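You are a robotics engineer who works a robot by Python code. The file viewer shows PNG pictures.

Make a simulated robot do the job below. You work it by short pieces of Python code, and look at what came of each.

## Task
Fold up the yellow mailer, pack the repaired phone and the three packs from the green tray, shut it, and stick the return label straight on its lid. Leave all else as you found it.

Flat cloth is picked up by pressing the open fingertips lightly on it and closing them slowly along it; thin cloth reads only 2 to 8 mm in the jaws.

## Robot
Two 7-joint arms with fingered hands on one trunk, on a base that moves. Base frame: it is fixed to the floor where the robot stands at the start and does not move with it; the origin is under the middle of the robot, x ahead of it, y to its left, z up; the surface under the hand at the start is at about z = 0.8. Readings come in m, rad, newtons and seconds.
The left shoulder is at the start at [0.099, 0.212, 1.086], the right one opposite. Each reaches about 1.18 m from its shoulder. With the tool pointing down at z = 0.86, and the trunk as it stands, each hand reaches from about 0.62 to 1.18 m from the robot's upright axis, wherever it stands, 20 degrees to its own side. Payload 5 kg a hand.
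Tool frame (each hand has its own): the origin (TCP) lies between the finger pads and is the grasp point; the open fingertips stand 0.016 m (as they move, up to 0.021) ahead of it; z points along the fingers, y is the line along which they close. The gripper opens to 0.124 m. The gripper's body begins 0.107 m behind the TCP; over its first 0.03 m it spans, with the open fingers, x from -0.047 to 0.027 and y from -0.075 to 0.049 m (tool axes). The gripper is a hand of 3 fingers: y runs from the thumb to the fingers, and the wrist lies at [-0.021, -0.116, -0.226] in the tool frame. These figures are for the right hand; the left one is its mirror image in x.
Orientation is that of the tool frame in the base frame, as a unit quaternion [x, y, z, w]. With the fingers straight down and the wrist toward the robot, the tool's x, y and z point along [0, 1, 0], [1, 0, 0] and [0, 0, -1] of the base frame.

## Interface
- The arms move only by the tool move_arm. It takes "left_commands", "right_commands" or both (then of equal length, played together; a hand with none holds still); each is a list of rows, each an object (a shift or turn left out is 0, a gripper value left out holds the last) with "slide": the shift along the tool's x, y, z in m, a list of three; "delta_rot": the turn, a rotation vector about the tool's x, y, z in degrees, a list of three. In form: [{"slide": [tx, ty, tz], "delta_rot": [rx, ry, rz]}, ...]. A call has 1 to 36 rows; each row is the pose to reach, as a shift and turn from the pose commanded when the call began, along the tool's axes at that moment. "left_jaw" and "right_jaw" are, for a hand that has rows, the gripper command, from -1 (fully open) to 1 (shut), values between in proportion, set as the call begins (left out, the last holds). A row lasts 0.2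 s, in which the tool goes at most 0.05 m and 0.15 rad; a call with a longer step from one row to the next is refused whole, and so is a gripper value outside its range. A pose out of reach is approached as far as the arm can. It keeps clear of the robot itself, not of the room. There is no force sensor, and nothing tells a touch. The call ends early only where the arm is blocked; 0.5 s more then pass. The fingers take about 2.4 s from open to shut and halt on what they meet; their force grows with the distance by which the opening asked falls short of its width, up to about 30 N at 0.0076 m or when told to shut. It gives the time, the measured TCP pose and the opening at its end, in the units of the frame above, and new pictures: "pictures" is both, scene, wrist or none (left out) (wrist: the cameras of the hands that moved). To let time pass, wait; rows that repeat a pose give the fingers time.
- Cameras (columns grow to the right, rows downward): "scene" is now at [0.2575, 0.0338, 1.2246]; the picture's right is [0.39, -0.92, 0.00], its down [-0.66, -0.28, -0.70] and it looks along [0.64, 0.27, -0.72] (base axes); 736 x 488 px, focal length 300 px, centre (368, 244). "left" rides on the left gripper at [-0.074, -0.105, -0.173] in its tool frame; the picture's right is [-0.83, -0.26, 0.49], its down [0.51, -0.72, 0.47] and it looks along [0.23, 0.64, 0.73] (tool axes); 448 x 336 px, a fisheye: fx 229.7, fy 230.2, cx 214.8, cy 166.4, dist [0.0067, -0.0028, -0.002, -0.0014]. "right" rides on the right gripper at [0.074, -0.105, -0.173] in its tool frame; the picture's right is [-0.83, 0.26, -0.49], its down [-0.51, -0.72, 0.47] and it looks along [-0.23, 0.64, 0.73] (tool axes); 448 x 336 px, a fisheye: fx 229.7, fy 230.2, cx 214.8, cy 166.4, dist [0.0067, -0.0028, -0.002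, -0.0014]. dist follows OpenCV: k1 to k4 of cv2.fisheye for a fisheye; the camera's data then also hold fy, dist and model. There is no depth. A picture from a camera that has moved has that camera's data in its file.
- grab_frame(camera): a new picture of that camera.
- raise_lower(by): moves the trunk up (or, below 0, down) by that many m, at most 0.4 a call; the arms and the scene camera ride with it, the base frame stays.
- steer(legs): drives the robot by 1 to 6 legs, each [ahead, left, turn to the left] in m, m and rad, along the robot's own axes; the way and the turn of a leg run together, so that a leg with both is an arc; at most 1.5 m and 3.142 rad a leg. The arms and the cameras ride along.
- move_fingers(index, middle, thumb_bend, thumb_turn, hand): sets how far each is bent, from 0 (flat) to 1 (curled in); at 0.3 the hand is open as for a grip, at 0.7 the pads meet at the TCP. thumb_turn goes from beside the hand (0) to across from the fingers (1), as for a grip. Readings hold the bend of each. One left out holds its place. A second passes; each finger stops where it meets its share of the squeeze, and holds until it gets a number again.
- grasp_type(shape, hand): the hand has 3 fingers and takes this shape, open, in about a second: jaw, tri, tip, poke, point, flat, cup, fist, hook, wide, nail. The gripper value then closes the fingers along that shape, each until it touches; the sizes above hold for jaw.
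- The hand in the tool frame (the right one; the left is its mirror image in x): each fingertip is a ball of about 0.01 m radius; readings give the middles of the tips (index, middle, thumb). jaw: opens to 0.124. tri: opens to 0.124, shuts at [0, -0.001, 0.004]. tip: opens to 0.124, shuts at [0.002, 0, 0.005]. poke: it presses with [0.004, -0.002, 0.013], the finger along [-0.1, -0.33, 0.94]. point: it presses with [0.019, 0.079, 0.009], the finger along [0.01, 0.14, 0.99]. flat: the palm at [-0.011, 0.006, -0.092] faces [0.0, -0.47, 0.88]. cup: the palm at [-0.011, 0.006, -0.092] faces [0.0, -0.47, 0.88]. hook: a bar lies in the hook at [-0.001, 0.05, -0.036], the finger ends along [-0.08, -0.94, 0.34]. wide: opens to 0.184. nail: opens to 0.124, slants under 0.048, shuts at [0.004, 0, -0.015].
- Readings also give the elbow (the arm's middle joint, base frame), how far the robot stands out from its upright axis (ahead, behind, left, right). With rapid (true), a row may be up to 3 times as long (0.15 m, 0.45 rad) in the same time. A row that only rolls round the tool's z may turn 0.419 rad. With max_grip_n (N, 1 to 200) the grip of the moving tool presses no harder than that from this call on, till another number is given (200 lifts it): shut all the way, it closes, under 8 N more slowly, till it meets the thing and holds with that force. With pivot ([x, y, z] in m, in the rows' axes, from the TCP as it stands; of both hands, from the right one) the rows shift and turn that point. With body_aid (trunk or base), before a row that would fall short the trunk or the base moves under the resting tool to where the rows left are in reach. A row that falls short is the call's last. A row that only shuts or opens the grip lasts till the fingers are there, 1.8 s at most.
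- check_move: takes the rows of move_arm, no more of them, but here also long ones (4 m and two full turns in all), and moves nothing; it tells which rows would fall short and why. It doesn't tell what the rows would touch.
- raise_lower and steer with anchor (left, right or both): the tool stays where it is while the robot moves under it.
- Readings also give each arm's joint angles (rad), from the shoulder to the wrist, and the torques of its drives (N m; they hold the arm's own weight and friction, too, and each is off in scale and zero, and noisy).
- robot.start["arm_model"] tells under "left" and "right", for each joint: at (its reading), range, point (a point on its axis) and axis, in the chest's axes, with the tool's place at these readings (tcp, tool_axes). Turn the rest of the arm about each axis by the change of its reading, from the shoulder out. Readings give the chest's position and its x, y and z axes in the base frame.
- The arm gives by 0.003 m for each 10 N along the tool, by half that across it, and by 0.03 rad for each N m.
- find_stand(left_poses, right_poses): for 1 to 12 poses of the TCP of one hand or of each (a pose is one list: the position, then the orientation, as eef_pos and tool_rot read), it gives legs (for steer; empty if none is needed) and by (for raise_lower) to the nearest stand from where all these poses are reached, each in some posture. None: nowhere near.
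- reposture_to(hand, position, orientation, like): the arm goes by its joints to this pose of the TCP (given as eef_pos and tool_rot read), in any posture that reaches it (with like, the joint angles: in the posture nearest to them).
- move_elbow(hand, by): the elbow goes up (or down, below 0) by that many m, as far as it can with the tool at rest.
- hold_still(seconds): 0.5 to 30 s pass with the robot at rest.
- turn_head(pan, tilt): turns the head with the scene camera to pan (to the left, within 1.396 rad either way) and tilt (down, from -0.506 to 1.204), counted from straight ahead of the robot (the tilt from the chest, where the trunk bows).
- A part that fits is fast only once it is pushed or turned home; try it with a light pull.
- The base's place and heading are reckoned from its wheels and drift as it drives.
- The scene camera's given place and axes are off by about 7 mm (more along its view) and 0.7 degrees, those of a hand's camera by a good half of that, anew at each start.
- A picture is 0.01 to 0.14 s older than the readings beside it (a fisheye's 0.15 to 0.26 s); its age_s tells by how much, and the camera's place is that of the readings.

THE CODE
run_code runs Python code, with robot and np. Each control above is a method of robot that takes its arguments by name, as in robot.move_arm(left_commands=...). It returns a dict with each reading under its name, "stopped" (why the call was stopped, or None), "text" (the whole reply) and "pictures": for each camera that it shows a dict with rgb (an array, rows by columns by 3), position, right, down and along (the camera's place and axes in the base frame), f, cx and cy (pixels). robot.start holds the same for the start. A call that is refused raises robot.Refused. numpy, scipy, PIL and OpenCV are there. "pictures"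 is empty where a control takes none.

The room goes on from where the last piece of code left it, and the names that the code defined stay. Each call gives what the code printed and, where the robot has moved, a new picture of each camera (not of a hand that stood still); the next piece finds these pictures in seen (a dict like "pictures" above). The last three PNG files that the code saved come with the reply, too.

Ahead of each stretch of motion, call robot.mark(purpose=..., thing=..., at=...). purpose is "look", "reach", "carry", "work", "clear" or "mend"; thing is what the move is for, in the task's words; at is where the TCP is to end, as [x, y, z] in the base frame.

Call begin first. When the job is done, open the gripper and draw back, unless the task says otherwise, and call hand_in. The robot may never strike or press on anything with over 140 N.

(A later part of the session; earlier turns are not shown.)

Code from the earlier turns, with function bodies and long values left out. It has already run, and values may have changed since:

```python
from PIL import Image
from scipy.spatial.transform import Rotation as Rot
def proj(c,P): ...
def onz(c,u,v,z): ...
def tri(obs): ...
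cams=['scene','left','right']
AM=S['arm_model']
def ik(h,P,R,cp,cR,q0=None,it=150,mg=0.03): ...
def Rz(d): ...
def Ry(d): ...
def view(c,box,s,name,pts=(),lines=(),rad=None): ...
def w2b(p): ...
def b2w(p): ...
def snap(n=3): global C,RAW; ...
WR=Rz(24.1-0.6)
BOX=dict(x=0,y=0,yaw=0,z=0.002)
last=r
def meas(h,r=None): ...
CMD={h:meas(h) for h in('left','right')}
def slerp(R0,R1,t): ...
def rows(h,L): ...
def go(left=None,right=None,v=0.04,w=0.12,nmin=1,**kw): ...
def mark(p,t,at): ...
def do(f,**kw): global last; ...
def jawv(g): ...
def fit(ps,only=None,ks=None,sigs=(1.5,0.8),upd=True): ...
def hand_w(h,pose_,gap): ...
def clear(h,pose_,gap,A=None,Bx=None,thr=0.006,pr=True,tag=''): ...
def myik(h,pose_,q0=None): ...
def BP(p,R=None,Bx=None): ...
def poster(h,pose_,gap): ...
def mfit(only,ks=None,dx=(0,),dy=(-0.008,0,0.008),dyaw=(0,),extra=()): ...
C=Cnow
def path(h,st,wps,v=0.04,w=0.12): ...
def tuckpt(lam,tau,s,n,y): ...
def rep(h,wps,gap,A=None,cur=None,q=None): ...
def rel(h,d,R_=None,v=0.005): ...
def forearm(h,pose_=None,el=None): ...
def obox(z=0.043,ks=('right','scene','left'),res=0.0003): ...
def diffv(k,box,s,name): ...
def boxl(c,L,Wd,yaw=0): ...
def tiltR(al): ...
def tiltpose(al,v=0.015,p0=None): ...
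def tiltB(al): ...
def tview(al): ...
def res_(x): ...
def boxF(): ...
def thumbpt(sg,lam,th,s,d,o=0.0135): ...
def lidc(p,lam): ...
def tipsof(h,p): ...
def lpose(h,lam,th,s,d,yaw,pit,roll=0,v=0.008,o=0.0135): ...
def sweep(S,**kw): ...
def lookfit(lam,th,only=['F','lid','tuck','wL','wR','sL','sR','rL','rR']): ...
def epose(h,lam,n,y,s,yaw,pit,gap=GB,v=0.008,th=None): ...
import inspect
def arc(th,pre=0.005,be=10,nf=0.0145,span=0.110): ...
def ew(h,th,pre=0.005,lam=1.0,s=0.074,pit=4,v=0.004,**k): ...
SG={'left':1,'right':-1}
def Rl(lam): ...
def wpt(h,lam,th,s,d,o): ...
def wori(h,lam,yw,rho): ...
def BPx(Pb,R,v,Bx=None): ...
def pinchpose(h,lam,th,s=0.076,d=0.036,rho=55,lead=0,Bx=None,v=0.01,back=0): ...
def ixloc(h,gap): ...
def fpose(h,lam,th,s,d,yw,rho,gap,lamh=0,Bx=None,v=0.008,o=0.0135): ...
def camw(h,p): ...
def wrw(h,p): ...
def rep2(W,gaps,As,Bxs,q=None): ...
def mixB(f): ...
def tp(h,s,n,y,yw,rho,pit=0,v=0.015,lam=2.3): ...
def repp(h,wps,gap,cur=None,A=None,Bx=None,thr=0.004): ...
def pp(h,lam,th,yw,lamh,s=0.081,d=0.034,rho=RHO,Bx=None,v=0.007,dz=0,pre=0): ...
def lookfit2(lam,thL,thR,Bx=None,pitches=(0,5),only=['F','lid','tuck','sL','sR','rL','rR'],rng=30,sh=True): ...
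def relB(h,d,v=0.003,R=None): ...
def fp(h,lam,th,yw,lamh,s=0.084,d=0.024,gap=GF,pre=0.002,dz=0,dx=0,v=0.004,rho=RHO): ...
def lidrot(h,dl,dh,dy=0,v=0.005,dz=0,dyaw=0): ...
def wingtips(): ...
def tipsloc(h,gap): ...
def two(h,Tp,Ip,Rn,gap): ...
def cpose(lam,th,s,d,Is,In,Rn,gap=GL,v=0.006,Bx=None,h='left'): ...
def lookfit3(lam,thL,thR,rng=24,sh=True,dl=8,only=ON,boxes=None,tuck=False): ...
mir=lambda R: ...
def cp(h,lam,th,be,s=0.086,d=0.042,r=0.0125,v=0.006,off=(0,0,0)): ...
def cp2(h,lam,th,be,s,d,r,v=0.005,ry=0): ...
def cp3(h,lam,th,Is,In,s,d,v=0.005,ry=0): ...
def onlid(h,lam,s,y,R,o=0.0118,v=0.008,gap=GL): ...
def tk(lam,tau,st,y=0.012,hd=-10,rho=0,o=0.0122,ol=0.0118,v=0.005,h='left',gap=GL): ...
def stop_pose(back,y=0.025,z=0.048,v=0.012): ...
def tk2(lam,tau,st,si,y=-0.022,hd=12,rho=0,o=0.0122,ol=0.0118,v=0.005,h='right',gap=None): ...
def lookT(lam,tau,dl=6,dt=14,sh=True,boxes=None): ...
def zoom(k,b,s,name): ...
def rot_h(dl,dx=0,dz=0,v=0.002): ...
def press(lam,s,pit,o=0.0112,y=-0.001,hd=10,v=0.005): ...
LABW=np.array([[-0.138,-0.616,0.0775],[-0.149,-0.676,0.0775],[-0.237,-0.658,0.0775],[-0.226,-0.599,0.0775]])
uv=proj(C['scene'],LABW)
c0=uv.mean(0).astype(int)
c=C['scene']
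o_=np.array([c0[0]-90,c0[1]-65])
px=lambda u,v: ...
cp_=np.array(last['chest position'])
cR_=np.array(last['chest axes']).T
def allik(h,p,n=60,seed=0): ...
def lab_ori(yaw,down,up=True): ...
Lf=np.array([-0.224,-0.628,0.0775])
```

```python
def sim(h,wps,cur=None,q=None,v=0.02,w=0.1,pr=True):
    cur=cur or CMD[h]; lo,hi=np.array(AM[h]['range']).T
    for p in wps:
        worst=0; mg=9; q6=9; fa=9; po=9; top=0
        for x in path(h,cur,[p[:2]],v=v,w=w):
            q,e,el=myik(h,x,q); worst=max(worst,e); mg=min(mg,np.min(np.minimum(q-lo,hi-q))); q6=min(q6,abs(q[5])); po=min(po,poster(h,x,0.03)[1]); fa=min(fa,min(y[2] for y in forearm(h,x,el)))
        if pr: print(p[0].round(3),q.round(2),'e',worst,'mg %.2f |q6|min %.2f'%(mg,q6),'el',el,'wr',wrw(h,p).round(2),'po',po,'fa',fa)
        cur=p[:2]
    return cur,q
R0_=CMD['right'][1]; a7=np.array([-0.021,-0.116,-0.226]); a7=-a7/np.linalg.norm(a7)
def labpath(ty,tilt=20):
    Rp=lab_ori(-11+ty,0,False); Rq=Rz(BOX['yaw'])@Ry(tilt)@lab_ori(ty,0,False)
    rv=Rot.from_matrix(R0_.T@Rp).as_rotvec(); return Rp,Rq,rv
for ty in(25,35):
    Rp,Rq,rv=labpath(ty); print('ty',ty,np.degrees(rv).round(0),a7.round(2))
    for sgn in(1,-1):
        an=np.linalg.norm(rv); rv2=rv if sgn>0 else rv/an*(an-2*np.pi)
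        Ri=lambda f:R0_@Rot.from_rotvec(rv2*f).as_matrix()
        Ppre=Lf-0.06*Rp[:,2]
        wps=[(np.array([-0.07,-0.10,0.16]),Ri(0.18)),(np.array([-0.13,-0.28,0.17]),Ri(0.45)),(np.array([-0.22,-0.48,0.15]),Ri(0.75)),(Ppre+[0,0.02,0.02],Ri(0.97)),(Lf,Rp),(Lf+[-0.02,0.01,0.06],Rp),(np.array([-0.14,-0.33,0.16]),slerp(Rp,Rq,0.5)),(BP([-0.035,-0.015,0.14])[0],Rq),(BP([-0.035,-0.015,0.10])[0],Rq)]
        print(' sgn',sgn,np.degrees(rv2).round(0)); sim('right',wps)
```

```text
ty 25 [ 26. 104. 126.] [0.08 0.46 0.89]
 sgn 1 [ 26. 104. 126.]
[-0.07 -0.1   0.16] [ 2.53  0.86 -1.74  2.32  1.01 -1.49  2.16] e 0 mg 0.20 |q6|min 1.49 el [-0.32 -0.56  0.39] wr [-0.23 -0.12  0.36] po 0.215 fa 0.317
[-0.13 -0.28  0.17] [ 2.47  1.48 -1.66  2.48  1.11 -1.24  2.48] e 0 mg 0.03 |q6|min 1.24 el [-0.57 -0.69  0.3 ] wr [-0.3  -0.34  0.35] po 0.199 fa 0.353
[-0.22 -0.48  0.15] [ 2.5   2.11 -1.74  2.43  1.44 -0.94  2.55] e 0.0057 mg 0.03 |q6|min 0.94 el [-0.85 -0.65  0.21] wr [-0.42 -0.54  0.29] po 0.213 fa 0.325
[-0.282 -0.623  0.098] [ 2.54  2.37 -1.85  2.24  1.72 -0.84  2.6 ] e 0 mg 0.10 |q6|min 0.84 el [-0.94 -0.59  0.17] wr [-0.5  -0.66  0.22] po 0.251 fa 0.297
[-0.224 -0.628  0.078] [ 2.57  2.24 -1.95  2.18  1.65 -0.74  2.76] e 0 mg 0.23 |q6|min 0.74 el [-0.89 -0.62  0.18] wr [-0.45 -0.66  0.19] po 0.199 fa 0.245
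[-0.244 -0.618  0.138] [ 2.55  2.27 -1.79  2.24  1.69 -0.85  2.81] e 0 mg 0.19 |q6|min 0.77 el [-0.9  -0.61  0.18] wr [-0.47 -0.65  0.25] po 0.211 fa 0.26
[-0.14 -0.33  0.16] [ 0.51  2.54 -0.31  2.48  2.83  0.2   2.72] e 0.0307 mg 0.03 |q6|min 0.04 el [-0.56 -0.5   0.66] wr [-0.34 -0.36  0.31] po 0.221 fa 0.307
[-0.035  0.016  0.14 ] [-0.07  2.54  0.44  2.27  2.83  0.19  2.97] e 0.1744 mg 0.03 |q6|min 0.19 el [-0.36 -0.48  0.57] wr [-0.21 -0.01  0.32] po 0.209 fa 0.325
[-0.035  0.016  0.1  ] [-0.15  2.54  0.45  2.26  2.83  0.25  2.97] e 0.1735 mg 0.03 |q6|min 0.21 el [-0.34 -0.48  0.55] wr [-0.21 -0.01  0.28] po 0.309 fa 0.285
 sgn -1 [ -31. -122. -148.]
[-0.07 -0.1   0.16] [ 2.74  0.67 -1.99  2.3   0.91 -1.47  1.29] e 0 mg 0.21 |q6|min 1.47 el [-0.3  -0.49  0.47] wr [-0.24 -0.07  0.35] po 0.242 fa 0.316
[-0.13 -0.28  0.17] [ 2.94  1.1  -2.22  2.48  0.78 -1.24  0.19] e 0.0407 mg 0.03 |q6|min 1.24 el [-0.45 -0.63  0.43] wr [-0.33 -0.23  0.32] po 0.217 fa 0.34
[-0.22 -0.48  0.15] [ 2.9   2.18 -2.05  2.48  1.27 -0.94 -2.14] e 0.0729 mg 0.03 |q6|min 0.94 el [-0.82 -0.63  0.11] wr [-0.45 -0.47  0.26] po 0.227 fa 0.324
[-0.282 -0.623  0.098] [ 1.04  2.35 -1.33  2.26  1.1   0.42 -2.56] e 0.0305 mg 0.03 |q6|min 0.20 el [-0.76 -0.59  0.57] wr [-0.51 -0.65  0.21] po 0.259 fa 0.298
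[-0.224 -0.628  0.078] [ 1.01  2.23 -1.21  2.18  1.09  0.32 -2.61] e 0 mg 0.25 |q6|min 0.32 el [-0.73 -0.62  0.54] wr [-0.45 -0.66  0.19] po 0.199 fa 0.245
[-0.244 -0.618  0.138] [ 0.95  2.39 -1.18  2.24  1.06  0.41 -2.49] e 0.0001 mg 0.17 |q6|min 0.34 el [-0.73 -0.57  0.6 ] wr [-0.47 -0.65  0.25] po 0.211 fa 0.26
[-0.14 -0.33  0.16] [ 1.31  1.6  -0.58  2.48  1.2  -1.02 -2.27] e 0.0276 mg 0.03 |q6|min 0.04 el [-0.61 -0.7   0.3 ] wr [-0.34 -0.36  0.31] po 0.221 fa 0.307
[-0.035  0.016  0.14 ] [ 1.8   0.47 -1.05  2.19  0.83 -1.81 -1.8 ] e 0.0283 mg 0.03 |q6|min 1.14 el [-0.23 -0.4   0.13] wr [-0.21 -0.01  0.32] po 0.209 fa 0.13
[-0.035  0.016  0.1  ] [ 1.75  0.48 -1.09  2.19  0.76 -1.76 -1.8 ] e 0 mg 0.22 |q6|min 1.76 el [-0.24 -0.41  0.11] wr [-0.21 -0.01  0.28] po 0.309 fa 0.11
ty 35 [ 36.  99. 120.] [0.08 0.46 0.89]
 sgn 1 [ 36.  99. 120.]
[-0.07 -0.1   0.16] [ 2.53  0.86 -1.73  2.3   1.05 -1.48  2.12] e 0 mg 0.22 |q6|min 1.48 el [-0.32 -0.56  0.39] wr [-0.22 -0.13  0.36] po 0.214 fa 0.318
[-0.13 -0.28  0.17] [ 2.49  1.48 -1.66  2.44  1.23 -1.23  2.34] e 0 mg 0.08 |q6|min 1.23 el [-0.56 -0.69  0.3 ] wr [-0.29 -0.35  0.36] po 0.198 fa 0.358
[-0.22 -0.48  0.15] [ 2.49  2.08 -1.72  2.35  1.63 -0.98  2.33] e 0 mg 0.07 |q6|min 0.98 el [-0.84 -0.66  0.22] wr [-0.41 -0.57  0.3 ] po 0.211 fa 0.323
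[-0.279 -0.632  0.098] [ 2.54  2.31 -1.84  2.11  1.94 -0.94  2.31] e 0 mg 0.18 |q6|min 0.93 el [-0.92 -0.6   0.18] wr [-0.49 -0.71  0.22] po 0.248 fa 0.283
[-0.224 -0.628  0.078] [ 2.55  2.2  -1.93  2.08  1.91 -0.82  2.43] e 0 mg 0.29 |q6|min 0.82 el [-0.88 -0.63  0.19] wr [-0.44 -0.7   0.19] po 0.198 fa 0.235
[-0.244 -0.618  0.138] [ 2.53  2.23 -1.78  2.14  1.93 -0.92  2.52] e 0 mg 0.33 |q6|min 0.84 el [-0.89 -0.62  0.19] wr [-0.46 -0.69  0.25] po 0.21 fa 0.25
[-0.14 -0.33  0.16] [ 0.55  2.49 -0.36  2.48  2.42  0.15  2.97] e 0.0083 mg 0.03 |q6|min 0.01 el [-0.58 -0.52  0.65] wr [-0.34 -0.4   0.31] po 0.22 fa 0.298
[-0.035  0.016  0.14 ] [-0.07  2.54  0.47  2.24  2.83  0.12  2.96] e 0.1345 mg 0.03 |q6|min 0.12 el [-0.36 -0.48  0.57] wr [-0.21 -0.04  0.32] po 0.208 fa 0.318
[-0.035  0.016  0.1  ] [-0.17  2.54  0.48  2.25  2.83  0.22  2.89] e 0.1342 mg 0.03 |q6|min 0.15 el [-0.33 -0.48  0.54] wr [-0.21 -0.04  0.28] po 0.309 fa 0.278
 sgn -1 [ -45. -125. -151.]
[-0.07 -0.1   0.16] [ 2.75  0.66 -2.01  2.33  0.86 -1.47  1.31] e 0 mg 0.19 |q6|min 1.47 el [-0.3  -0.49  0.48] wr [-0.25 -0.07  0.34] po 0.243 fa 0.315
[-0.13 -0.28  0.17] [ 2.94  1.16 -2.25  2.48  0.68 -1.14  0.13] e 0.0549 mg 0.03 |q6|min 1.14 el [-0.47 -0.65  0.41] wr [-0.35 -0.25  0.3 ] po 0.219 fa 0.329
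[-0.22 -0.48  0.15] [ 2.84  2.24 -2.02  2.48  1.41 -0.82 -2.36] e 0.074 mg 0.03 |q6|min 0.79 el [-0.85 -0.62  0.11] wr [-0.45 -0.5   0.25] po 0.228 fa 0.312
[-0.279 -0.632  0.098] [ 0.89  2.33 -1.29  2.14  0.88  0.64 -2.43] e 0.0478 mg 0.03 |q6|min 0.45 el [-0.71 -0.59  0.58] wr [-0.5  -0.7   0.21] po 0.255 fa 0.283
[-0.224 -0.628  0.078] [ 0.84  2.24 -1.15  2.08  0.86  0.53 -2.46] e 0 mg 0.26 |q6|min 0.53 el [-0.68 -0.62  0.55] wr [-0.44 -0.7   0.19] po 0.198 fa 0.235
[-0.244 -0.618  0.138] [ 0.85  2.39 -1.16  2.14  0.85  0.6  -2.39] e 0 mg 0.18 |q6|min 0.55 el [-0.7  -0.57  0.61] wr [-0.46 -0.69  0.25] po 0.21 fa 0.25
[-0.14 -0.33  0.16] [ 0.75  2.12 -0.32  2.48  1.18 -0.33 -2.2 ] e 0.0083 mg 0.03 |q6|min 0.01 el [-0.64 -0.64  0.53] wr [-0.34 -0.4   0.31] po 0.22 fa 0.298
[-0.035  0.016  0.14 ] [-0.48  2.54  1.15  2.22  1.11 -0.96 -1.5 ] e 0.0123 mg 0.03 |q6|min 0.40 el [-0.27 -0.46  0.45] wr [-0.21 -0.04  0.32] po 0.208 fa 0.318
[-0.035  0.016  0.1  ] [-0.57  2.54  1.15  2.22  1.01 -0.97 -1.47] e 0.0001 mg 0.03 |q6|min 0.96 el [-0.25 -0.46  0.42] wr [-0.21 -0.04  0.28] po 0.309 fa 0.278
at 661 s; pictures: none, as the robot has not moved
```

```python
def edge_d(X):  # distance to the two benches (top at z=0, frame down to -0.06)
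    dx=((-0.166+0.196*X[1])-X[0])*0.98; dz=max(X[2],-0.06-X[2],0); a=np.hypot(max(dx,0),dz)
    q=(X[:2]-[-0.402,-0.663])@Rz(-11)[:2,:2]; b=np.linalg.norm([max(-q[0],0),max(q[1],0),dz]); return round(float(min(a,b)),3)
for ty in(-25,-35,-45):
    Rp=lab_ori(-11+ty,0,True); Rq=Rz(BOX['yaw'])@Ry(20)@lab_ori(ty,0,True); Lp=np.array([-0.222,-0.621,0.0775])
    Pl0,Rl0w=CMD['left']
    Rm=lab_ori(-45,10,True)
    wps=[(np.array([-0.07,0.10,0.15]),slerp(Rl0w,Rm,0.4)),(np.array([-0.17,-0.12,0.15]),Rm),(np.array([-0.25,-0.42,0.12]),Rp),(Lp-0.05*Rp[:,2],Rp),(Lp,Rp),(Lp+[-0.02,0.02,0.05],Rp),(np.array([-0.17,-0.3,0.15]),slerp(Rp,Rq,0.4)),(BP([-0.035,-0.015,0.13])[0],Rq),(BP([-0.035,-0.015,0.10])[0],Rq)]
    print('ty',ty); sim('left',wps)
    for nm,p in(('pick',wps[4]),('place',wps[-1])):
        Pp,Rr,Nn=hand_w('left',p,0.025); d=np.array([edge_d(x) for x in Pp])-Rr; print('  ',nm,'bench',Nn[d.argmin()],d.min().round(3),'wrist',edge_d(wrw('left',p)),'cam',edge_d(camw('left',p)))
    print('   box',clear('left',wps[-1],0.002,pr=False,thr=0.012))
print(sorted(set(Nn)))
```

```text
ty -25
[-0.07  0.1   0.15] [ 0.92  0.96 -0.45  2.28 -1.25  0.02  1.81] e 0.0002 mg 0.24 |q6|min 0.02 el [-0.55  0.59  0.02] wr [-0.24  0.29  0.13] po 0.406 fa 0.166
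[-0.17 -0.12  0.15] [ 1.08  0.62 -0.98  2.38 -1.05 -0.47  1.61] e 0.0002 mg 0.13 |q6|min 0.06 el [-0.46  0.46 -0.07] wr [-0.33  0.07  0.08] po 0.297 fa 0.179
[-0.25 -0.42  0.12] [ 0.99 -0.07 -1.32  1.89 -1.68 -0.73  1.6 ] e 0.0001 mg 0.15 |q6|min 0.49 el [-0.48  0.14 -0.16] wr [-0.42 -0.27  0.  ] po 0.276 fa 0.186
[-0.262 -0.592  0.078] [ 1.14 -0.37 -1.51  1.39 -1.73 -0.97  1.79] e 0.0002 mg 0.03 |q6|min 0.74 el [-0.44 -0.   -0.09] wr [-0.43 -0.44 -0.04] po 0.239 fa 0.177
[-0.222 -0.621  0.078] [ 1.31 -0.37 -1.57  1.33 -1.58 -1.03  1.85] e 0.0227 mg 0.03 |q6|min 1.03 el [-0.38 -0.   -0.05] wr [-0.39 -0.47 -0.04] po 0.2 fa 0.131
[-0.242 -0.601  0.128] [ 1.35 -0.37 -1.57  1.44 -1.48 -1.06  1.72] e 0.018 mg 0.03 |q6|min 1.04 el [-0.37 -0.   -0.04] wr [-0.41 -0.45  0.01] po 0.215 fa 0.139
[-0.17 -0.3   0.15] [ 1.38  0.24 -1.4   2.13 -1.14 -0.94  1.58] e 0.0002 mg 0.04 |q6|min 0.94 el [-0.33  0.29 -0.06] wr [-0.35 -0.14  0.06] po 0.245 fa 0.155
[-0.035  0.016  0.13 ] [ 1.39  0.95 -1.1   2.19 -1.08 -0.48  2.23] e 0.0002 mg 0.26 |q6|min 0.48 el [-0.44  0.58  0.07] wr [-0.21  0.2   0.09] po 0.228 fa 0.12
[-0.035  0.016  0.1  ] [ 1.33  0.93 -1.09  2.16 -1.2  -0.48  2.3 ] e 0 mg 0.33 |q6|min 0.48 el [-0.45  0.57  0.06] wr [-0.21  0.2   0.06] po 0.312 fa 0.1
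   pick bench th1 0.008 wrist 0.131 cam 0.084
   place bench th1 0.049 wrist 0.1 cam 0.107
   box ['th2-F(out) -4', 'th3-lid(out) -2', 'th2-tuck(out) -1']
ty -35
[-0.07  0.1   0.15] [ 0.92  0.96 -0.45  2.28 -1.25  0.02  1.81] e 0.0002 mg 0.24 |q6|min 0.02 el [-0.55  0.59  0.02] wr [-0.24  0.29  0.13] po 0.406 fa 0.166
[-0.17 -0.12  0.15] [ 1.08  0.62 -0.98  2.38 -1.05 -0.47  1.61] e 0.0002 mg 0.13 |q6|min 0.06 el [-0.46  0.46 -0.07] wr [-0.33  0.07  0.08] po 0.297 fa 0.179
[-0.25 -0.42  0.12] [ 1.03 -0.01 -1.29  1.92 -1.68 -0.58  1.75] e 0.0002 mg 0.15 |q6|min 0.48 el [-0.46  0.17 -0.15] wr [-0.39 -0.24  0.  ] po 0.276 fa 0.175
[-0.257 -0.585  0.078] [ 1.1  -0.31 -1.41  1.45 -1.86 -0.74  1.97] e 0.0001 mg 0.09 |q6|min 0.59 el [-0.45  0.03 -0.11] wr [-0.4  -0.41 -0.04] po 0.235 fa 0.15
[-0.222 -0.621  0.078] [ 1.31 -0.37 -1.53  1.29 -1.67 -0.9   2.03] e 0.0002 mg 0.03 |q6|min 0.75 el [-0.38 -0.   -0.05] wr [-0.36 -0.44 -0.04] po 0.2 fa 0.109
[-0.242 -0.601  0.128] [ 1.29 -0.34 -1.49  1.46 -1.59 -0.84  1.86] e 0.0001 mg 0.04 |q6|min 0.84 el [-0.38  0.01 -0.06] wr [-0.38 -0.42  0.01] po 0.215 fa 0.116
[-0.17 -0.3   0.15] [ 1.3   0.28 -1.29  2.12 -1.17 -0.67  1.71] e 0 mg 0.10 |q6|min 0.67 el [-0.36  0.31 -0.08] wr [-0.32 -0.11  0.06] po 0.245 fa 0.133
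[-0.035  0.016  0.13 ] [ 1.15  0.84 -0.76  2.11 -1.62 -0.15  2.78] e 0.0002 mg 0.22 |q6|min 0.15 el [-0.47  0.55  0.  ] wr [-0.18  0.22  0.08] po 0.228 fa 0.098
[-0.035  0.016  0.1  ] [ 1.17  0.87 -0.86  2.08 -1.78 -0.24  2.94] e 0.0002 mg 0.06 |q6|min 0.20 el [-0.47  0.55  0.01] wr [-0.18  0.22  0.05] po 0.312 fa 0.076
   pick bench th1 0.008 wrist 0.109 cam 0.115
   place bench wrist 0.03 wrist 0.076 cam 0.1
   box ['th2-F(in) -3', 'th2-lid(out) -3', 'th2-tuck(out) -3']
ty -45
[-0.07  0.1   0.15] [ 0.92  0.96 -0.45  2.28 -1.25  0.02  1.81] e 0.0002 mg 0.24 |q6|min 0.02 el [-0.55  0.59  0.02] wr [-0.24  0.29  0.13] po 0.406 fa 0.166
[-0.17 -0.12  0.15] [ 1.08  0.62 -0.98  2.38 -1.05 -0.47  1.61] e 0.0002 mg 0.13 |q6|min 0.06 el [-0.46  0.46 -0.07] wr [-0.33  0.07  0.08] po 0.297 fa 0.179
[-0.25 -0.42  0.12] [ 1.08  0.04 -1.27  1.92 -1.74 -0.45  1.99] e 0.0002 mg 0.15 |q6|min 0.37 el [-0.44  0.19 -0.14] wr [-0.36 -0.22  0.  ] po 0.276 fa 0.147
[-0.25  -0.58   0.078] [ 1.17 -0.25 -1.4   1.48 -1.91 -0.63  2.19] e 0.0001 mg 0.15 |q6|min 0.47 el [-0.41  0.05 -0.1 ] wr [-0.36 -0.38 -0.04] po 0.231 fa 0.116
[-0.222 -0.621  0.078] [ 1.24 -0.34 -1.41  1.31 -1.93 -0.67  2.29] e 0.0001 mg 0.07 |q6|min 0.64 el [-0.39  0.01 -0.07] wr [-0.33 -0.42 -0.04] po 0.2 fa 0.081
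[-0.242 -0.601  0.128] [ 1.18 -0.31 -1.34  1.48 -1.85 -0.55  2.11] e 0.0001 mg 0.08 |q6|min 0.55 el [-0.41  0.02 -0.09] wr [-0.35 -0.4   0.01] po 0.215 fa 0.088
[-0.17 -0.3   0.15] [ 1.11  0.24 -1.04  2.09 -1.22 -0.27  1.79] e 0.0002 mg 0.12 |q6|min 0.27 el [-0.42  0.29 -0.13] wr [-0.28 -0.09  0.06] po 0.246 fa 0.105
[-0.035  0.016  0.13 ] [ 0.96  0.58 -0.4   2.02 -0.93  0.33  2.07] e 0.0002 mg 0.37 |q6|min 0.02 el [-0.5   0.46 -0.09] wr [-0.15  0.24  0.07] po 0.228 fa 0.075
[-0.035  0.016  0.1  ] [ 0.9   0.53 -0.37  1.98 -0.92  0.39  2.  ] e 0.0001 mg 0.51 |q6|min 0.36 el [-0.51  0.44 -0.11] wr [-0.15  0.24  0.04] po 0.312 fa 0.049
   pick bench th1 0.008 wrist 0.081 cam 0.11
   place bench wrist 0.004 wrist 0.049 cam 0.088
   box ['th2-F(out) -7', 'th2-lid(out) -5', 'th2-tuck(out) -4']
[np.str_('cam'), np.str_('camarm'), np.str_('ix1'), np.str_('ix2'), np.str_('ix3'), np.str_('md1'), np.str_('md2'), np.str_('md3'), np.str_('palm'), np.str_('th1'), np.str_('th2'), np.str_('th3'), np.str_('wrist')]
at 661 s; pictures: none, as the robot has not moved
```

```python
def simB(h,wps,sh,cur=None,q=None,v=0.02,w=0.1):
    cur=cur or CMD[h]; lo,hi=np.array(AM[h]['range']).T; q=np.array(last[h+'_joint angles']) if q is None else q
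    for f in np.linspace(0,1,8): q,e,el=ik(h,w2b(cur[0]),WR@cur[1],cp_+f*WR@np.array(sh),cR_,q)
    print('   start',q.round(2),round(e,4))
    for p in wps:
        worst=0; mg=9; q6=9; fa=9
        for x in path(h,cur,[p[:2]],v=v,w=w):
            q,e,el=ik(h,w2b(x[0]),WR@x[1],cp_+WR@np.array(sh),cR_,q); el=b2w(el); worst=max(worst,e); mg=min(mg,np.min(np.minimum(q-lo,hi-q))); q6=min(q6,abs(q[5])); fa=min(fa,min(y[2] for y in forearm(h,x,el)))
        print('  ',p[0].round(2),q.round(2),'e %.3f mg %.2f |q6| %.2f'%(worst,mg,q6),'el',el.round(2),'fa',fa); cur=p[:2]
for sh in([-0.2,0,0],[-0.22,-0.12,0]):
 for ty in(5,20):
    Rp,Rq,rv=labpath(ty)
    for sgn in(1,-1):
        an=np.linalg.norm(rv); rv2=rv if sgn>0 else rv/an*(an-2*np.pi)
        Ri=lambda f:R0_@Rot.from_rotvec(rv2*f).as_matrix()
        Ppre=Lf-0.06*Rp[:,2]
        wps=[(np.array([-0.13,-0.28,0.17]),Ri(0.45)),(np.array([-0.22,-0.48,0.15]),Ri(0.75)),(Ppre+[0,0.02,0.02],Ri(0.97)),(Lf,Rp),(Lf+[-0.02,0.01,0.06],Rp),(np.array([-0.11,-0.33,0.16]),slerp(Rp,Rq,0.5)),(BP([-0.035,-0.015,0.10])[0],Rq)]
        print(sh,'ty',ty,'sgn',sgn); simB('right',wps,sh)
```

```text
[-0.2, 0, 0] ty 5 sgn 1
   start [ 2.45  0.39 -1.87  1.62  0.94 -1.27  1.58] 0.0
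   [-0.13 -0.28  0.17] [ 2.33  1.17 -1.63  2.09  0.87 -1.18  2.62] e 0.000 mg 0.38 |q6| 1.18 el [-0.62 -0.64  0.31] fa 0.312
   [-0.22 -0.48  0.15] [ 0.63  1.13  0.24  2.21  0.84 -1.26  2.97] e 0.000 mg 0.03 |q6| 1.06 el [-0.81 -0.66  0.09] fa 0.325
   [-0.28 -0.6   0.1 ] [ 0.7   0.51  0.66  2.19  0.71 -1.56  2.97] e 0.000 mg 0.03 |q6| 1.30 el [-0.79 -0.48 -0.12] fa 0.311
   [-0.22 -0.63  0.08] [ 0.83  0.48  0.59  2.03  0.62 -1.52  2.97] e 0.000 mg 0.03 |q6| 1.52 el [-0.74 -0.46 -0.12] fa 0.253
   [-0.24 -0.62  0.14] [ 0.93  0.47  0.63  2.1   0.61 -1.69  2.97] e 0.000 mg 0.03 |q6| 1.56 el [-0.69 -0.45 -0.11] fa 0.265
   [-0.11 -0.33  0.16] [ 1.32 -0.12  0.23  2.04 -0.22 -1.92  2.97] e 0.000 mg 0.03 |q6| 1.73 el [-0.52 -0.17 -0.06] fa 0.235
   [-0.03  0.02  0.1 ] [ 1.35 -0.37 -0.03  1.71 -0.4  -1.84  2.97] e 0.133 mg 0.03 |q6| 1.83 el [-0.53 -0.04 -0.03] fa 0.232
[-0.2, 0, 0] ty 5 sgn -1
   start [ 2.45  0.39 -1.87  1.62  0.94 -1.27  1.58] 0.0
   [-0.13 -0.28  0.17] [ 2.85  0.82 -2.24  2.01  0.93 -1.09  0.16] e 0.000 mg 0.12 |q6| 1.09 el [-0.55 -0.55  0.48] fa 0.314
   [-0.22 -0.48  0.15] [ 2.94  1.43 -2.35  2.25  0.75 -1.02 -1.13] e 0.000 mg 0.03 |q6| 1.02 el [-0.76 -0.69  0.33] fa 0.334
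   [-0.28 -0.6   0.1 ] [ 2.84  1.89 -2.24  2.2   0.85 -0.84 -2.36] e 0.000 mg 0.03 |q6| 0.84 el [-0.93 -0.69  0.19] fa 0.312
   [-0.22 -0.63  0.08] [ 2.83  1.74 -2.32  2.03  0.86 -0.7  -2.41] e 0.000 mg 0.13 |q6| 0.70 el [-0.87 -0.7   0.23] fa 0.253
   [-0.24 -0.62  0.14] [ 2.86  1.8  -2.2   2.1   0.97 -0.85 -2.51] e 0.000 mg 0.11 |q6| 0.74 el [-0.89 -0.69  0.22] fa 0.268
   [-0.11 -0.33  0.16] [ 2.76  1.   -2.19  2.04  1.01 -1.06 -1.72] e 0.000 mg 0.10 |q6| 0.87 el [-0.59 -0.6   0.42] fa 0.313
   [-0.03  0.02  0.1 ] [ 2.52  0.25 -2.01  1.54  1.29 -1.19 -1.5 ] e 0.000 mg 0.22 |q6| 1.07 el [-0.39 -0.3   0.42] fa 0.29
[-0.2, 0, 0] ty 20 sgn 1
   start [ 2.45  0.39 -1.87  1.62  0.94 -1.27  1.58] 0.0
   [-0.13 -0.28  0.17] [ 2.36  1.17 -1.64  2.02  1.06 -1.13  2.41] e 0.000 mg 0.49 |q6| 1.13 el [-0.62 -0.64  0.32] fa 0.313
   [-0.22 -0.48  0.15] [ 2.27  1.64 -1.63  2.11  1.22 -0.8   2.88] e 0.000 mg 0.12 |q6| 0.80 el [-0.84 -0.7   0.28] fa 0.326
   [-0.28 -0.62  0.1 ] [ 2.94  1.98 -2.23  2.02  1.41 -0.8   2.97] e 0.012 mg 0.03 |q6| 0.74 el [-0.95 -0.67  0.16] fa 0.303
   [-0.22 -0.63  0.08] [ 2.94  1.82 -2.36  1.87  1.54 -0.62  2.97] e 0.024 mg 0.03 |q6| 0.62 el [-0.89 -0.69  0.2 ] fa 0.248
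   [-0.24 -0.62  0.14] [ 2.94  1.87 -2.21  1.93  1.55 -0.77  2.97] e 0.031 mg 0.03 |q6| 0.66 el [-0.91 -0.69  0.19] fa 0.263
   [-0.11 -0.33  0.16] [0.11 2.54 0.02 2.01 2.83 0.1  2.86] e 0.047 mg 0.03 |q6| 0.02 el [-0.62 -0.49  0.61] fa 0.309
   [-0.03  0.02  0.1 ] [-0.4   2.54  0.65  1.81  2.83  0.02  2.94] e 0.198 mg 0.03 |q6| 0.02 el [-0.48 -0.47  0.47] fa 0.288
[-0.2, 0, 0] ty 20 sgn -1
   start [ 2.45  0.39 -1.87  1.62  0.94 -1.27  1.58] 0.0
   [-0.13 -0.28  0.17] [ 2.89  0.86 -2.32  2.09  0.75 -0.99  0.22] e 0.000 mg 0.08 |q6| 0.99 el [-0.57 -0.56  0.48] fa 0.313
   [-0.22 -0.48  0.15] [ 2.94  1.58 -2.34  2.24  0.8  -0.79 -1.43] e 0.000 mg 0.03 |q6| 0.79 el [-0.81 -0.7   0.28] fa 0.328
   [-0.28 -0.62  0.1 ] [ 2.77  1.93 -2.14  2.07  1.32 -0.69 -2.96] e 0.000 mg 0.03 |q6| 0.69 el [-0.95 -0.68  0.19] fa 0.304
   [-0.22 -0.63  0.08] [ 1.68  1.73 -1.31  1.92  1.41 -0.38 -2.97] e 0.000 mg 0.03 |q6| 0.38 el [-0.87 -0.7   0.31] fa 0.248
   [-0.24 -0.62  0.14] [ 1.49  1.82 -1.07  2.    1.5  -0.41 -2.97] e 0.000 mg 0.03 |q6| 0.39 el [-0.9  -0.69  0.36] fa 0.263
   [-0.11 -0.33  0.16] [ 1.71  1.11 -0.91  2.03  0.98 -1.26 -2.34] e 0.000 mg 0.12 |q6| 0.46 el [-0.62 -0.63  0.19] fa 0.309
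   [-0.03  0.02  0.1 ] [ 1.87  0.37 -1.11  1.65  0.77 -1.55 -2.03] e 0.000 mg 0.46 |q6| 1.29 el [-0.41 -0.36  0.15] fa 0.224
[-0.22, -0.12, 0] ty 5 sgn 1
   start [ 2.42  0.14 -1.84  1.38  0.97 -1.29  1.57] 0.0001
   [-0.13 -0.28  0.17] [ 2.28  0.92 -1.58  2.05  0.82 -1.33  2.77] e 0.000 mg 0.23 |q6| 1.30 el [-0.55 -0.7   0.31] fa 0.312
   [-0.22 -0.48  0.15] [ 0.99  0.82 -0.05  2.29  0.58 -1.59  2.97] e 0.000 mg 0.03 |q6| 1.30 el [-0.71 -0.69 -0.01] fa 0.31
   [-0.28 -0.6   0.1 ] [ 0.83  0.28  0.49  2.33  0.43 -1.71  2.97] e 0.000 mg 0.03 |q6| 1.61 el [-0.74 -0.49 -0.16] fa 0.307
   [-0.22 -0.63  0.08] [ 0.92  0.24  0.47  2.17  0.36 -1.63  2.97] e 0.000 mg 0.03 |q6| 1.63 el [-0.7  -0.47 -0.15] fa 0.248
   [-0.24 -0.62  0.14] [ 1.02  0.24  0.49  2.25  0.35 -1.8   2.97] e 0.000 mg 0.03 |q6| 1.67 el [-0.66 -0.47 -0.13] fa 0.259
   [-0.11 -0.33  0.16] [ 1.33 -0.37  0.15  1.98 -0.48 -1.82  2.97] e 0.000 mg 0.03 |q6| 1.82 el [-0.56 -0.17 -0.04] fa 0.252
   [-0.03  0.02  0.1 ] [ 1.37 -0.37 -0.14  1.59 -0.3  -1.73  2.97] e 0.192 mg 0.03 |q6| 1.73 el [-0.55 -0.16 -0.02] fa 0.232
[-0.22, -0.12, 0] ty 5 sgn -1
   start [ 2.42  0.14 -1.84  1.38  0.97 -1.29  1.57] 0.0001
   [-0.13 -0.28  0.17] [ 2.78  0.57 -2.17  1.92  0.99 -1.16  0.29] e 0.000 mg 0.19 |q6| 1.16 el [-0.5  -0.57  0.5 ] fa 0.314
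   [-0.22 -0.48  0.15] [ 2.94  1.07 -2.42  2.28  0.7  -1.08 -0.73] e 0.000 mg 0.03 |q6| 1.07 el [-0.66 -0.75  0.43] fa 0.334
   [-0.28 -0.6   0.1 ] [ 2.94  1.65 -2.46  2.34  0.6  -0.96 -1.91] e 0.000 mg 0.03 |q6| 0.96 el [-0.85 -0.82  0.25] fa 0.312
   [-0.22 -0.63  0.08] [ 2.9   1.53 -2.5   2.17  0.59 -0.81 -1.94] e 0.000 mg 0.04 |q6| 0.81 el [-0.81 -0.82  0.29] fa 0.253
   [-0.24 -0.62  0.14] [ 2.94  1.6  -2.37  2.25  0.75 -0.93 -2.08] e 0.000 mg 0.03 |q6| 0.84 el [-0.83 -0.82  0.27] fa 0.268
   [-0.11 -0.33  0.16] [ 2.75  0.72 -2.19  1.98  1.04 -1.08 -1.52] e 0.000 mg 0.04 |q6| 0.95 el [-0.53 -0.63  0.46] fa 0.313
   [-0.03  0.02  0.1 ] [ 2.49  0.   -2.    1.26  1.38 -1.19 -1.54] e 0.000 mg 0.24 |q6| 1.09 el [-0.4 -0.3  0.4] fa 0.29
[-0.22, -0.12, 0] ty 20 sgn 1
   start [ 2.42  0.14 -1.84  1.38  0.97 -1.29  1.57] 0.0001
   [-0.13 -0.28  0.17] [ 2.3   0.94 -1.57  2.    0.98 -1.25  2.59] e 0.000 mg 0.41 |q6| 1.25 el [-0.55 -0.7   0.32] fa 0.313
   [-0.22 -0.48  0.15] [ 1.01  1.16 -0.17  2.22  0.95 -1.27  2.97] e 0.000 mg 0.03 |q6| 1.10 el [-0.76 -0.78  0.11] fa 0.326
   [-0.28 -0.62  0.1 ] [ 0.67  0.59  0.52  2.23  0.88 -1.52  2.97] e 0.000 mg 0.03 |q6| 1.30 el [-0.82 -0.62 -0.1 ] fa 0.303
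   [-0.22 -0.63  0.08] [ 0.79  0.52  0.45  2.1   0.79 -1.49  2.97] e 0.000 mg 0.03 |q6| 1.49 el [-0.77 -0.59 -0.11] fa 0.248
   [-0.24 -0.62  0.14] [ 0.91  0.47  0.5   2.17  0.77 -1.7   2.97] e 0.000 mg 0.03 |q6| 1.54 el [-0.72 -0.57 -0.11] fa 0.261
   [-0.11 -0.33  0.16] [ 1.31 -0.17  0.13  2.01 -0.06 -1.93  2.97] e 0.000 mg 0.03 |q6| 1.74 el [-0.54 -0.26 -0.06] fa 0.236
   [-0.03  0.02  0.1 ] [ 1.37 -0.37 -0.1   1.56 -0.13 -1.68  2.97] e 0.135 mg 0.03 |q6| 1.68 el [-0.55 -0.16 -0.02] fa 0.231
[-0.22, -0.12, 0] ty 20 sgn -1
   start [ 2.42  0.14 -1.84  1.38  0.97 -1.29  1.57] 0.0001
   [-0.13 -0.28  0.17] [ 2.82  0.59 -2.25  2.    0.81 -1.07  0.36] e 0.000 mg 0.14 |q6| 1.07 el [-0.52 -0.58  0.51] fa 0.313
   [-0.22 -0.48  0.15] [ 2.94  1.24 -2.43  2.31  0.58 -0.87 -0.92] e 0.000 mg 0.03 |q6| 0.87 el [-0.71 -0.78  0.38] fa 0.328
   [-0.28 -0.62  0.1 ] [ 2.87  1.8  -2.33  2.25  0.95 -0.73 -2.48] e 0.000 mg 0.03 |q6| 0.73 el [-0.91 -0.81  0.21] fa 0.304
   [-0.22 -0.63  0.08] [ 2.86  1.64 -2.41  2.1   0.94 -0.6  -2.51] e 0.000 mg 0.10 |q6| 0.60 el [-0.85 -0.82  0.26] fa 0.248
   [-0.24 -0.62  0.14] [ 2.91  1.7  -2.3   2.17  1.06 -0.75 -2.6 ] e 0.000 mg 0.05 |q6| 0.64 el [-0.87 -0.82  0.24] fa 0.263
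   [-0.11 -0.33  0.16] [ 2.75  0.85 -2.2   2.01  1.05 -0.86 -1.78] e 0.000 mg 0.05 |q6| 0.76 el [-0.56 -0.68  0.44] fa 0.309
   [-0.03  0.02  0.1 ] [ 2.51  0.12 -2.01  1.41  1.34 -0.98 -1.66] e 0.000 mg 0.23 |q6| 0.87 el [-0.41 -0.36  0.41] fa 0.288
at 661 s; pictures: none, as the robot has not moved
```

```python
print({k:last[k] for k in last if 'base' in k.lower() or 'stand' in k.lower()})
E0={h:(meas(h),CMD[h]) for h in SG}
mark('reach','return label',CMD['right'][0]+[-0.2,0,0])
do('steer',legs=[[-0.2,0,0]])
print(last['text'][:600])
for h in SG:
    (Pm,Rm),(Pc,Rc)=E0[h]; P,R=meas(h); D=R@Rm.T; CMD[h]=(P+D@(Pc-Pm),D@Rc); print(h,(P-Pm).round(4),np.degrees(Rot.from_matrix(D).as_rotvec()).round(2))
snap(6)
print(mfit(['F','sL','sR','rL','rR','lid'],['scene'],dx=(0,-0.008,0.008),dy=(0,))[0])
uv=proj(C['scene'],LABW); c0=uv.mean(0).astype(int)
view(C['scene'],(c0[0]-70,c0[1]-50,c0[0]+60,c0[1]+55),10,'a.png',pts=LABW)
```

```text
{'stands out': [0.789, 0.297, 0.71, 0.48]}
clock: 662.9
left_eef_pos: [0.4134, 0.5721, 0.9399]
left_tool_rot: [0.747, 0.302, 0.558, 0.197]
left_finger_gap: 0.0601
left_shape: jaw
left_bend: [0.5, 0.5, 0.5, 1.0]
left_fingertips: [[-0.009, 0.0392, 0.005], [0.0142, 0.0396, 0.0052], [-0.0001, -0.0404, 0.0029]]
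left_joint angles: [1.213, 1.047, -0.695, 2.117, -1.389, 0.045, 1.761]
left_joint torques: [20.06, 21.91, 20.19, 10.15, 0.39, -1.45, 0.5]
left_elbow: [-0.2367, 0.8053, 0.8859]
right_eef_pos: [0.4043, 0.4442, 0.9063]
right_tool_rot: [0.613, 0.784, 0.075, 0.058]
right_finger_gap: 0.0703
right_shape: fingers
right_bend: [0.56, 0.56, 0.4
left [-0.2107 -0.0048  0.    ] [ 0.1   0.1  -0.14]
right [-0.2085 -0.005  -0.0011] [ 0.16  0.2  -0.15]
(211.1, {'x': -0.0051, 'y': 0.0173, 'yaw': -18.2597})
at 663 s; pictures: scene, right, left, a.png
```

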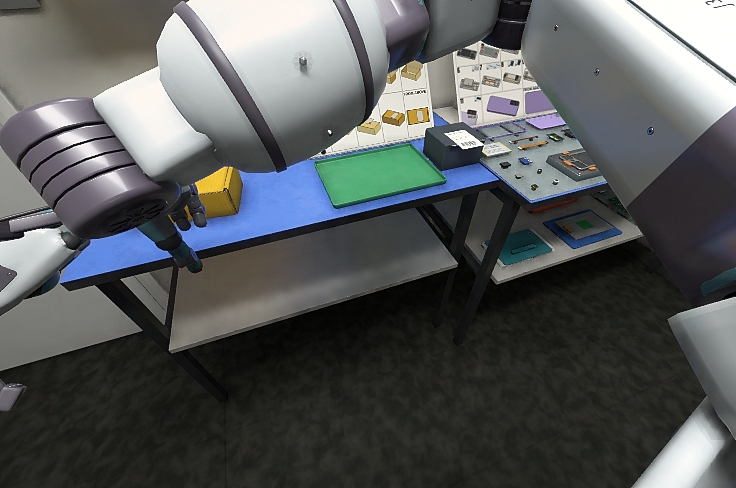

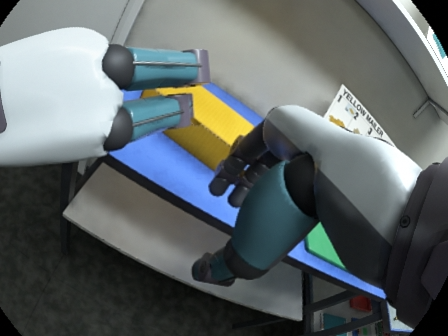

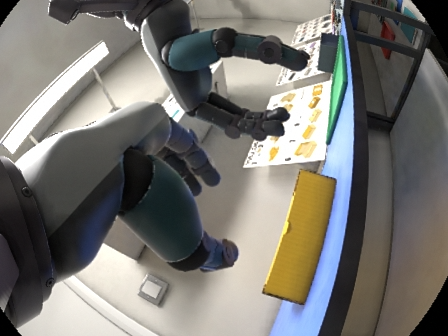

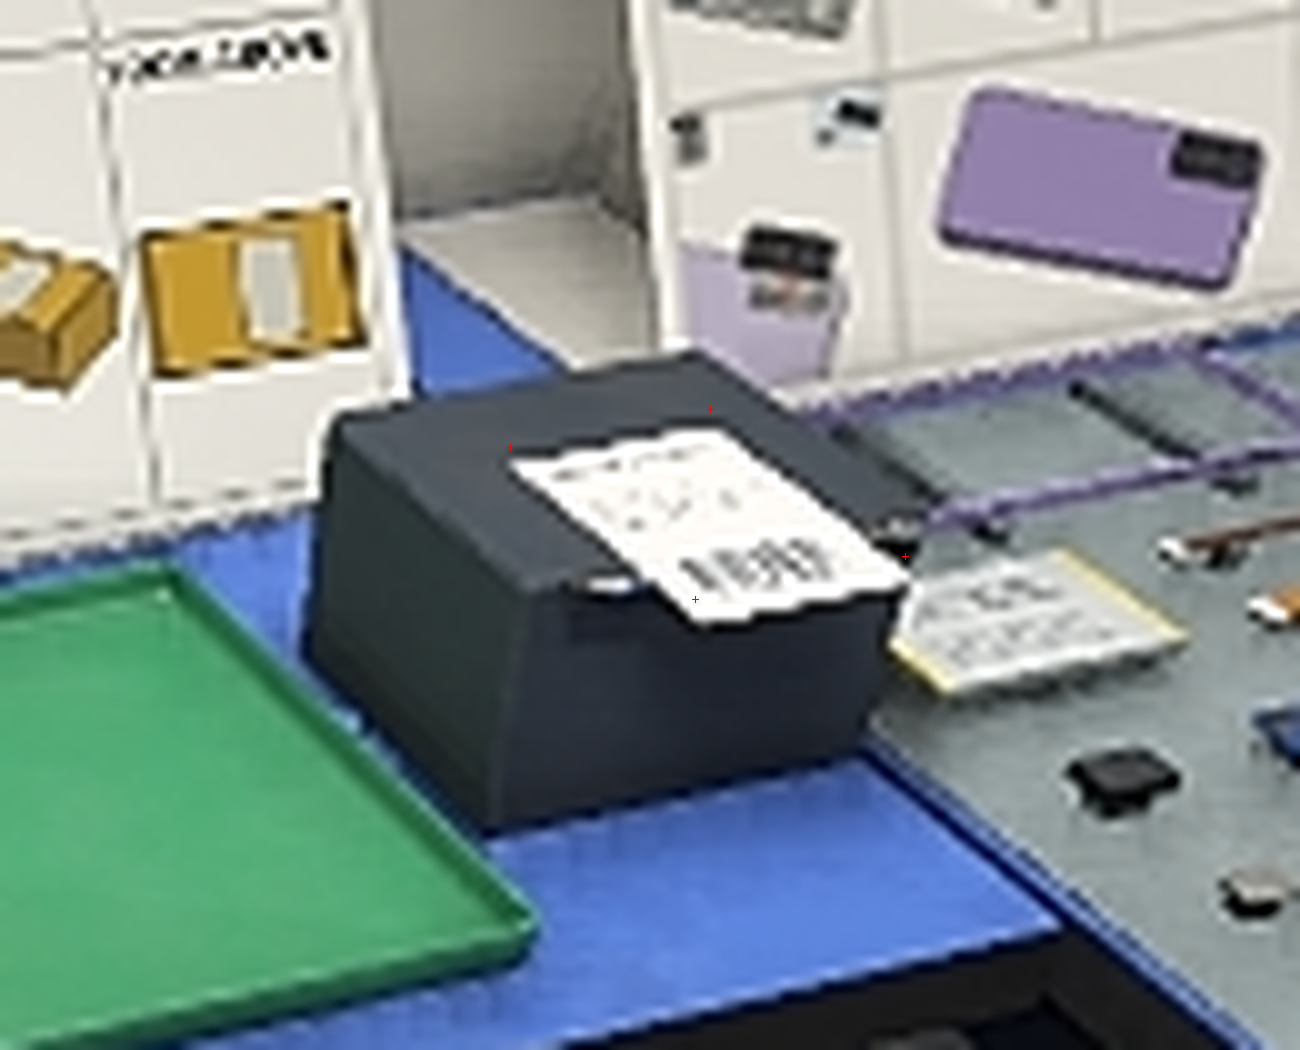

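```python
ONC=['F','sL','sR','rL','rR','lid']
for k in cams: print(k,fit(['x','y','yaw'],ONC,[k],sigs=(2,1),upd=False))
print(fit(['x','y','yaw'],ONC,None,sigs=(2,1)))
c=C['scene']; o_=np.array([c0[0]-70,c0[1]-50]); px=lambda u,v:o_+np.array([u,v])/10.
LB=np.array([onz(c,*px(u,v),0.0775) for u,v in((508,458),(714,428),(918,582),(703,627))]); print(LB.round(4))
Lf=(LB[2]+LB[3])/2+Rz(-11)@[0.013,0,0]; print(Lf)
cp_=np.array(last['chest position']); cR_=np.array(last['chest axes']).T
R0_=CMD['right'][1]; Rp=lab_ori(-11,0,False)
rv=Rot.from_matrix(R0_.T@Rp).as_rotvec(); an=np.linalg.norm(rv); rv2=rv if rv[2]<0 else rv/an*(an-2*np.pi); print(np.degrees(rv2))
Ri=lambda f:R0_@Rot.from_rotvec(rv2*f).as_matrix()
Ppre=Lf-0.062*Rp[:,2]+[0,0,0.003]
WP=[(np.array([-0.215,-0.10,0.145]),Ri(0.17)),(np.array([-0.195,-0.25,0.165]),Ri(0.40)),(np.array([-0.22,-0.41,0.155]),Ri(0.66)),(np.array([-0.275,-0.54,0.12]),Ri(0.88)),(Ppre,Rp)]
cur,q=sim('right',WP)
low=min((lambda a:(a[0][:,2]-a[1]).min())(hand_w('right',x,0.035)) for x in path('right',CMD['right'],WP,v=0.02,w=0.1)); print('lowest',low)
Rq=Rz(BOX['yaw'])@Ry(20)@lab_ori(0,0,False)
W2=[(Lf,Rp),(Lf+[-0.02,0.005,0.06],Rp),(np.array([-0.11,-0.33,0.16]),slerp(Rp,Rq,0.5)),(BP([-0.035,-0.015,0.10])[0],Rq)]
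sim('right',W2,cur,q)
r=robot.check_move(right_commands=rows('right',WP+W2)); print(r['text'])
```

```text
scene {'x': -0.0041, 'y': 0.0172, 'yaw': -18.3533}
left {'x': -0.0044, 'y': 0.0247, 'yaw': -18.7876}
right {'x': 0.0055, 'y': 0.0358, 'yaw': -25.7108}
{'x': -0.0029, 'y': 0.0243, 'yaw': -18.9972}
[[-0.1427 -0.6114  0.0775]
 [-0.158  -0.6691  0.0775]
 [-0.2483 -0.651   0.0775]
 [-0.2374 -0.5909  0.0775]]
[-0.2301 -0.6234  0.0775]
[   1.9243 -114.22   -137.9947]
[-0.215 -0.1    0.145] [ 2.67  0.63 -1.96  2.09  1.   -1.38  1.21] e 0 mg 0.29 |q6|min 1.38 el [-0.49 -0.48  0.46] wr [-0.36 -0.07  0.35] po 0.327 fa 0.392
[-0.195 -0.25   0.165] [ 2.82  0.81 -2.16  2.11  0.98 -1.23  0.38] e 0 mg 0.14 |q6|min 1.23 el [-0.56 -0.55  0.47] wr [-0.35 -0.18  0.35] po 0.272 fa 0.383
[-0.22  -0.41   0.155] [ 2.94  1.15 -2.36  2.24  0.8  -1.13 -0.57] e 0.0001 mg 0.03 |q6|min 1.13 el [-0.67 -0.65  0.41] wr [-0.4  -0.32  0.31] po 0.267 fa 0.352
[-0.275 -0.54   0.12 ] [ 2.94  1.66 -2.37  2.29  0.69 -1.03 -1.67] e 0.0002 mg 0.03 |q6|min 1.03 el [-0.85 -0.7   0.25] wr [-0.48 -0.46  0.25] po 0.269 fa 0.331
[-0.291 -0.612  0.081] [ 2.84  1.85 -2.3   2.2   0.72 -0.86 -2.29] e 0.0001 mg 0.04 |q6|min 0.86 el [-0.93 -0.69  0.2 ] wr [-0.51 -0.55  0.2 ] po 0.263 fa 0.303
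lowest 0.011258333333333408
[-0.23  -0.623  0.078] [ 2.86  1.69 -2.38  2.06  0.72 -0.77 -2.2 ] e 0 mg 0.11 |q6|min 0.77 el [-0.86 -0.7   0.24] wr [-0.45 -0.56  0.19] po 0.208 fa 0.257
[-0.25  -0.618  0.138] [ 2.9   1.75 -2.26  2.12  0.85 -0.91 -2.33] e 0 mg 0.07 |q6|min 0.81 el [-0.88 -0.7   0.23] wr [-0.47 -0.55  0.25] po 0.22 fa 0.272
[-0.11 -0.33  0.16] [ 2.76  0.91 -2.21  1.99  1.02 -1.11 -1.62] e 0 mg 0.06 |q6|min 0.93 el [-0.58 -0.58  0.43] wr [-0.3  -0.26  0.31] po 0.196 fa 0.315
[-0.041  0.022  0.1  ] [ 2.52  0.18 -2.02  1.45  1.33 -1.25 -1.46] e 0 mg 0.22 |q6|min 1.12 el [-0.4  -0.27  0.42] wr [-0.2   0.1   0.29] po 0.19 fa 0.291
every row is in reach
right fingertips at the last pose, as now bent (base frame): [[0.595, 0.524, 0.872], [0.593, 0.549, 0.872], [0.622, 0.538, 0.951]]
at 663 s; pictures: scene
```

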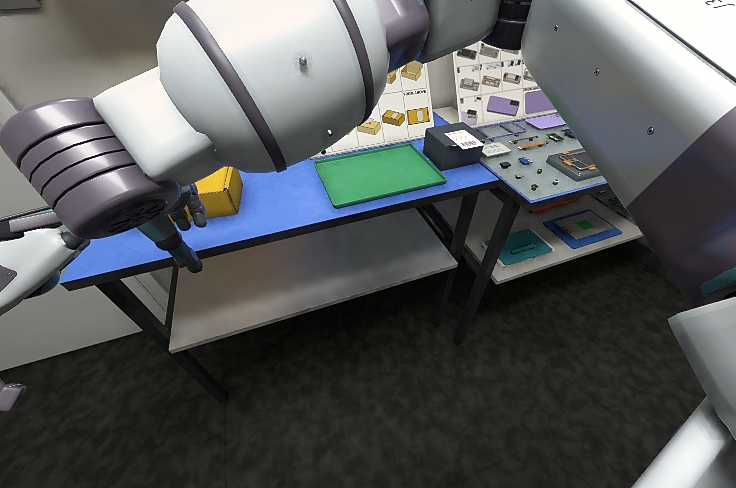

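```python
GLB=0.024
mark('reach','return label',Ppre)
go(right=[(p[0],p[1],0.035) for p in WP[:-1]]+[(Ppre,Rp,0.02)],w=0.145,rj=jawv(GLB))
snap(6)
view(C['right'],(0,0,448,336),3,'a.png',pts=LB)
uv=proj(C['scene'],LB); c0=uv.mean(0).astype(int)
view(C['scene'],(c0[0]-70,c0[1]-50,c0[0]+80,c0[1]+70),9,'b.png',pts=LB)
uv=proj(C['left'],LB); print(uv.round(1)); c1=uv.mean(0).astype(int)
view(C['left'],(c1[0]-45,max(0,c1[1]-45),c1[0]+45,c1[1]+45),12,'c.png',pts=LB)
```

```text
right tcp [-0.294  -0.6127  0.083 ] err mm [-3.1 -1.1  2.5] rot err deg [-0.2 -0.2 -0.2] gap 0.0249 bend [0.62, 0.63, 0.62, 1.0]
   tips [[-0.2911, -0.6214, 0.0615], [-0.2872, -0.5989, 0.0618], [-0.291, -0.6132, 0.1054]] q [ 2.48  1.8  -2.02  2.2   0.69 -0.78 -2.17] tau [11.34, -9.0, 17.79, 1.98, -0.97, 0.8, -0.19] elbow [-0.93 -0.7   0.25]
[[317.3  54.1]
 [318.2  46.4]
 [320.3  24.4]
 [319.7  29.9]]
at 668 s; pictures: scene, right, a.png, b.png, c.png
```

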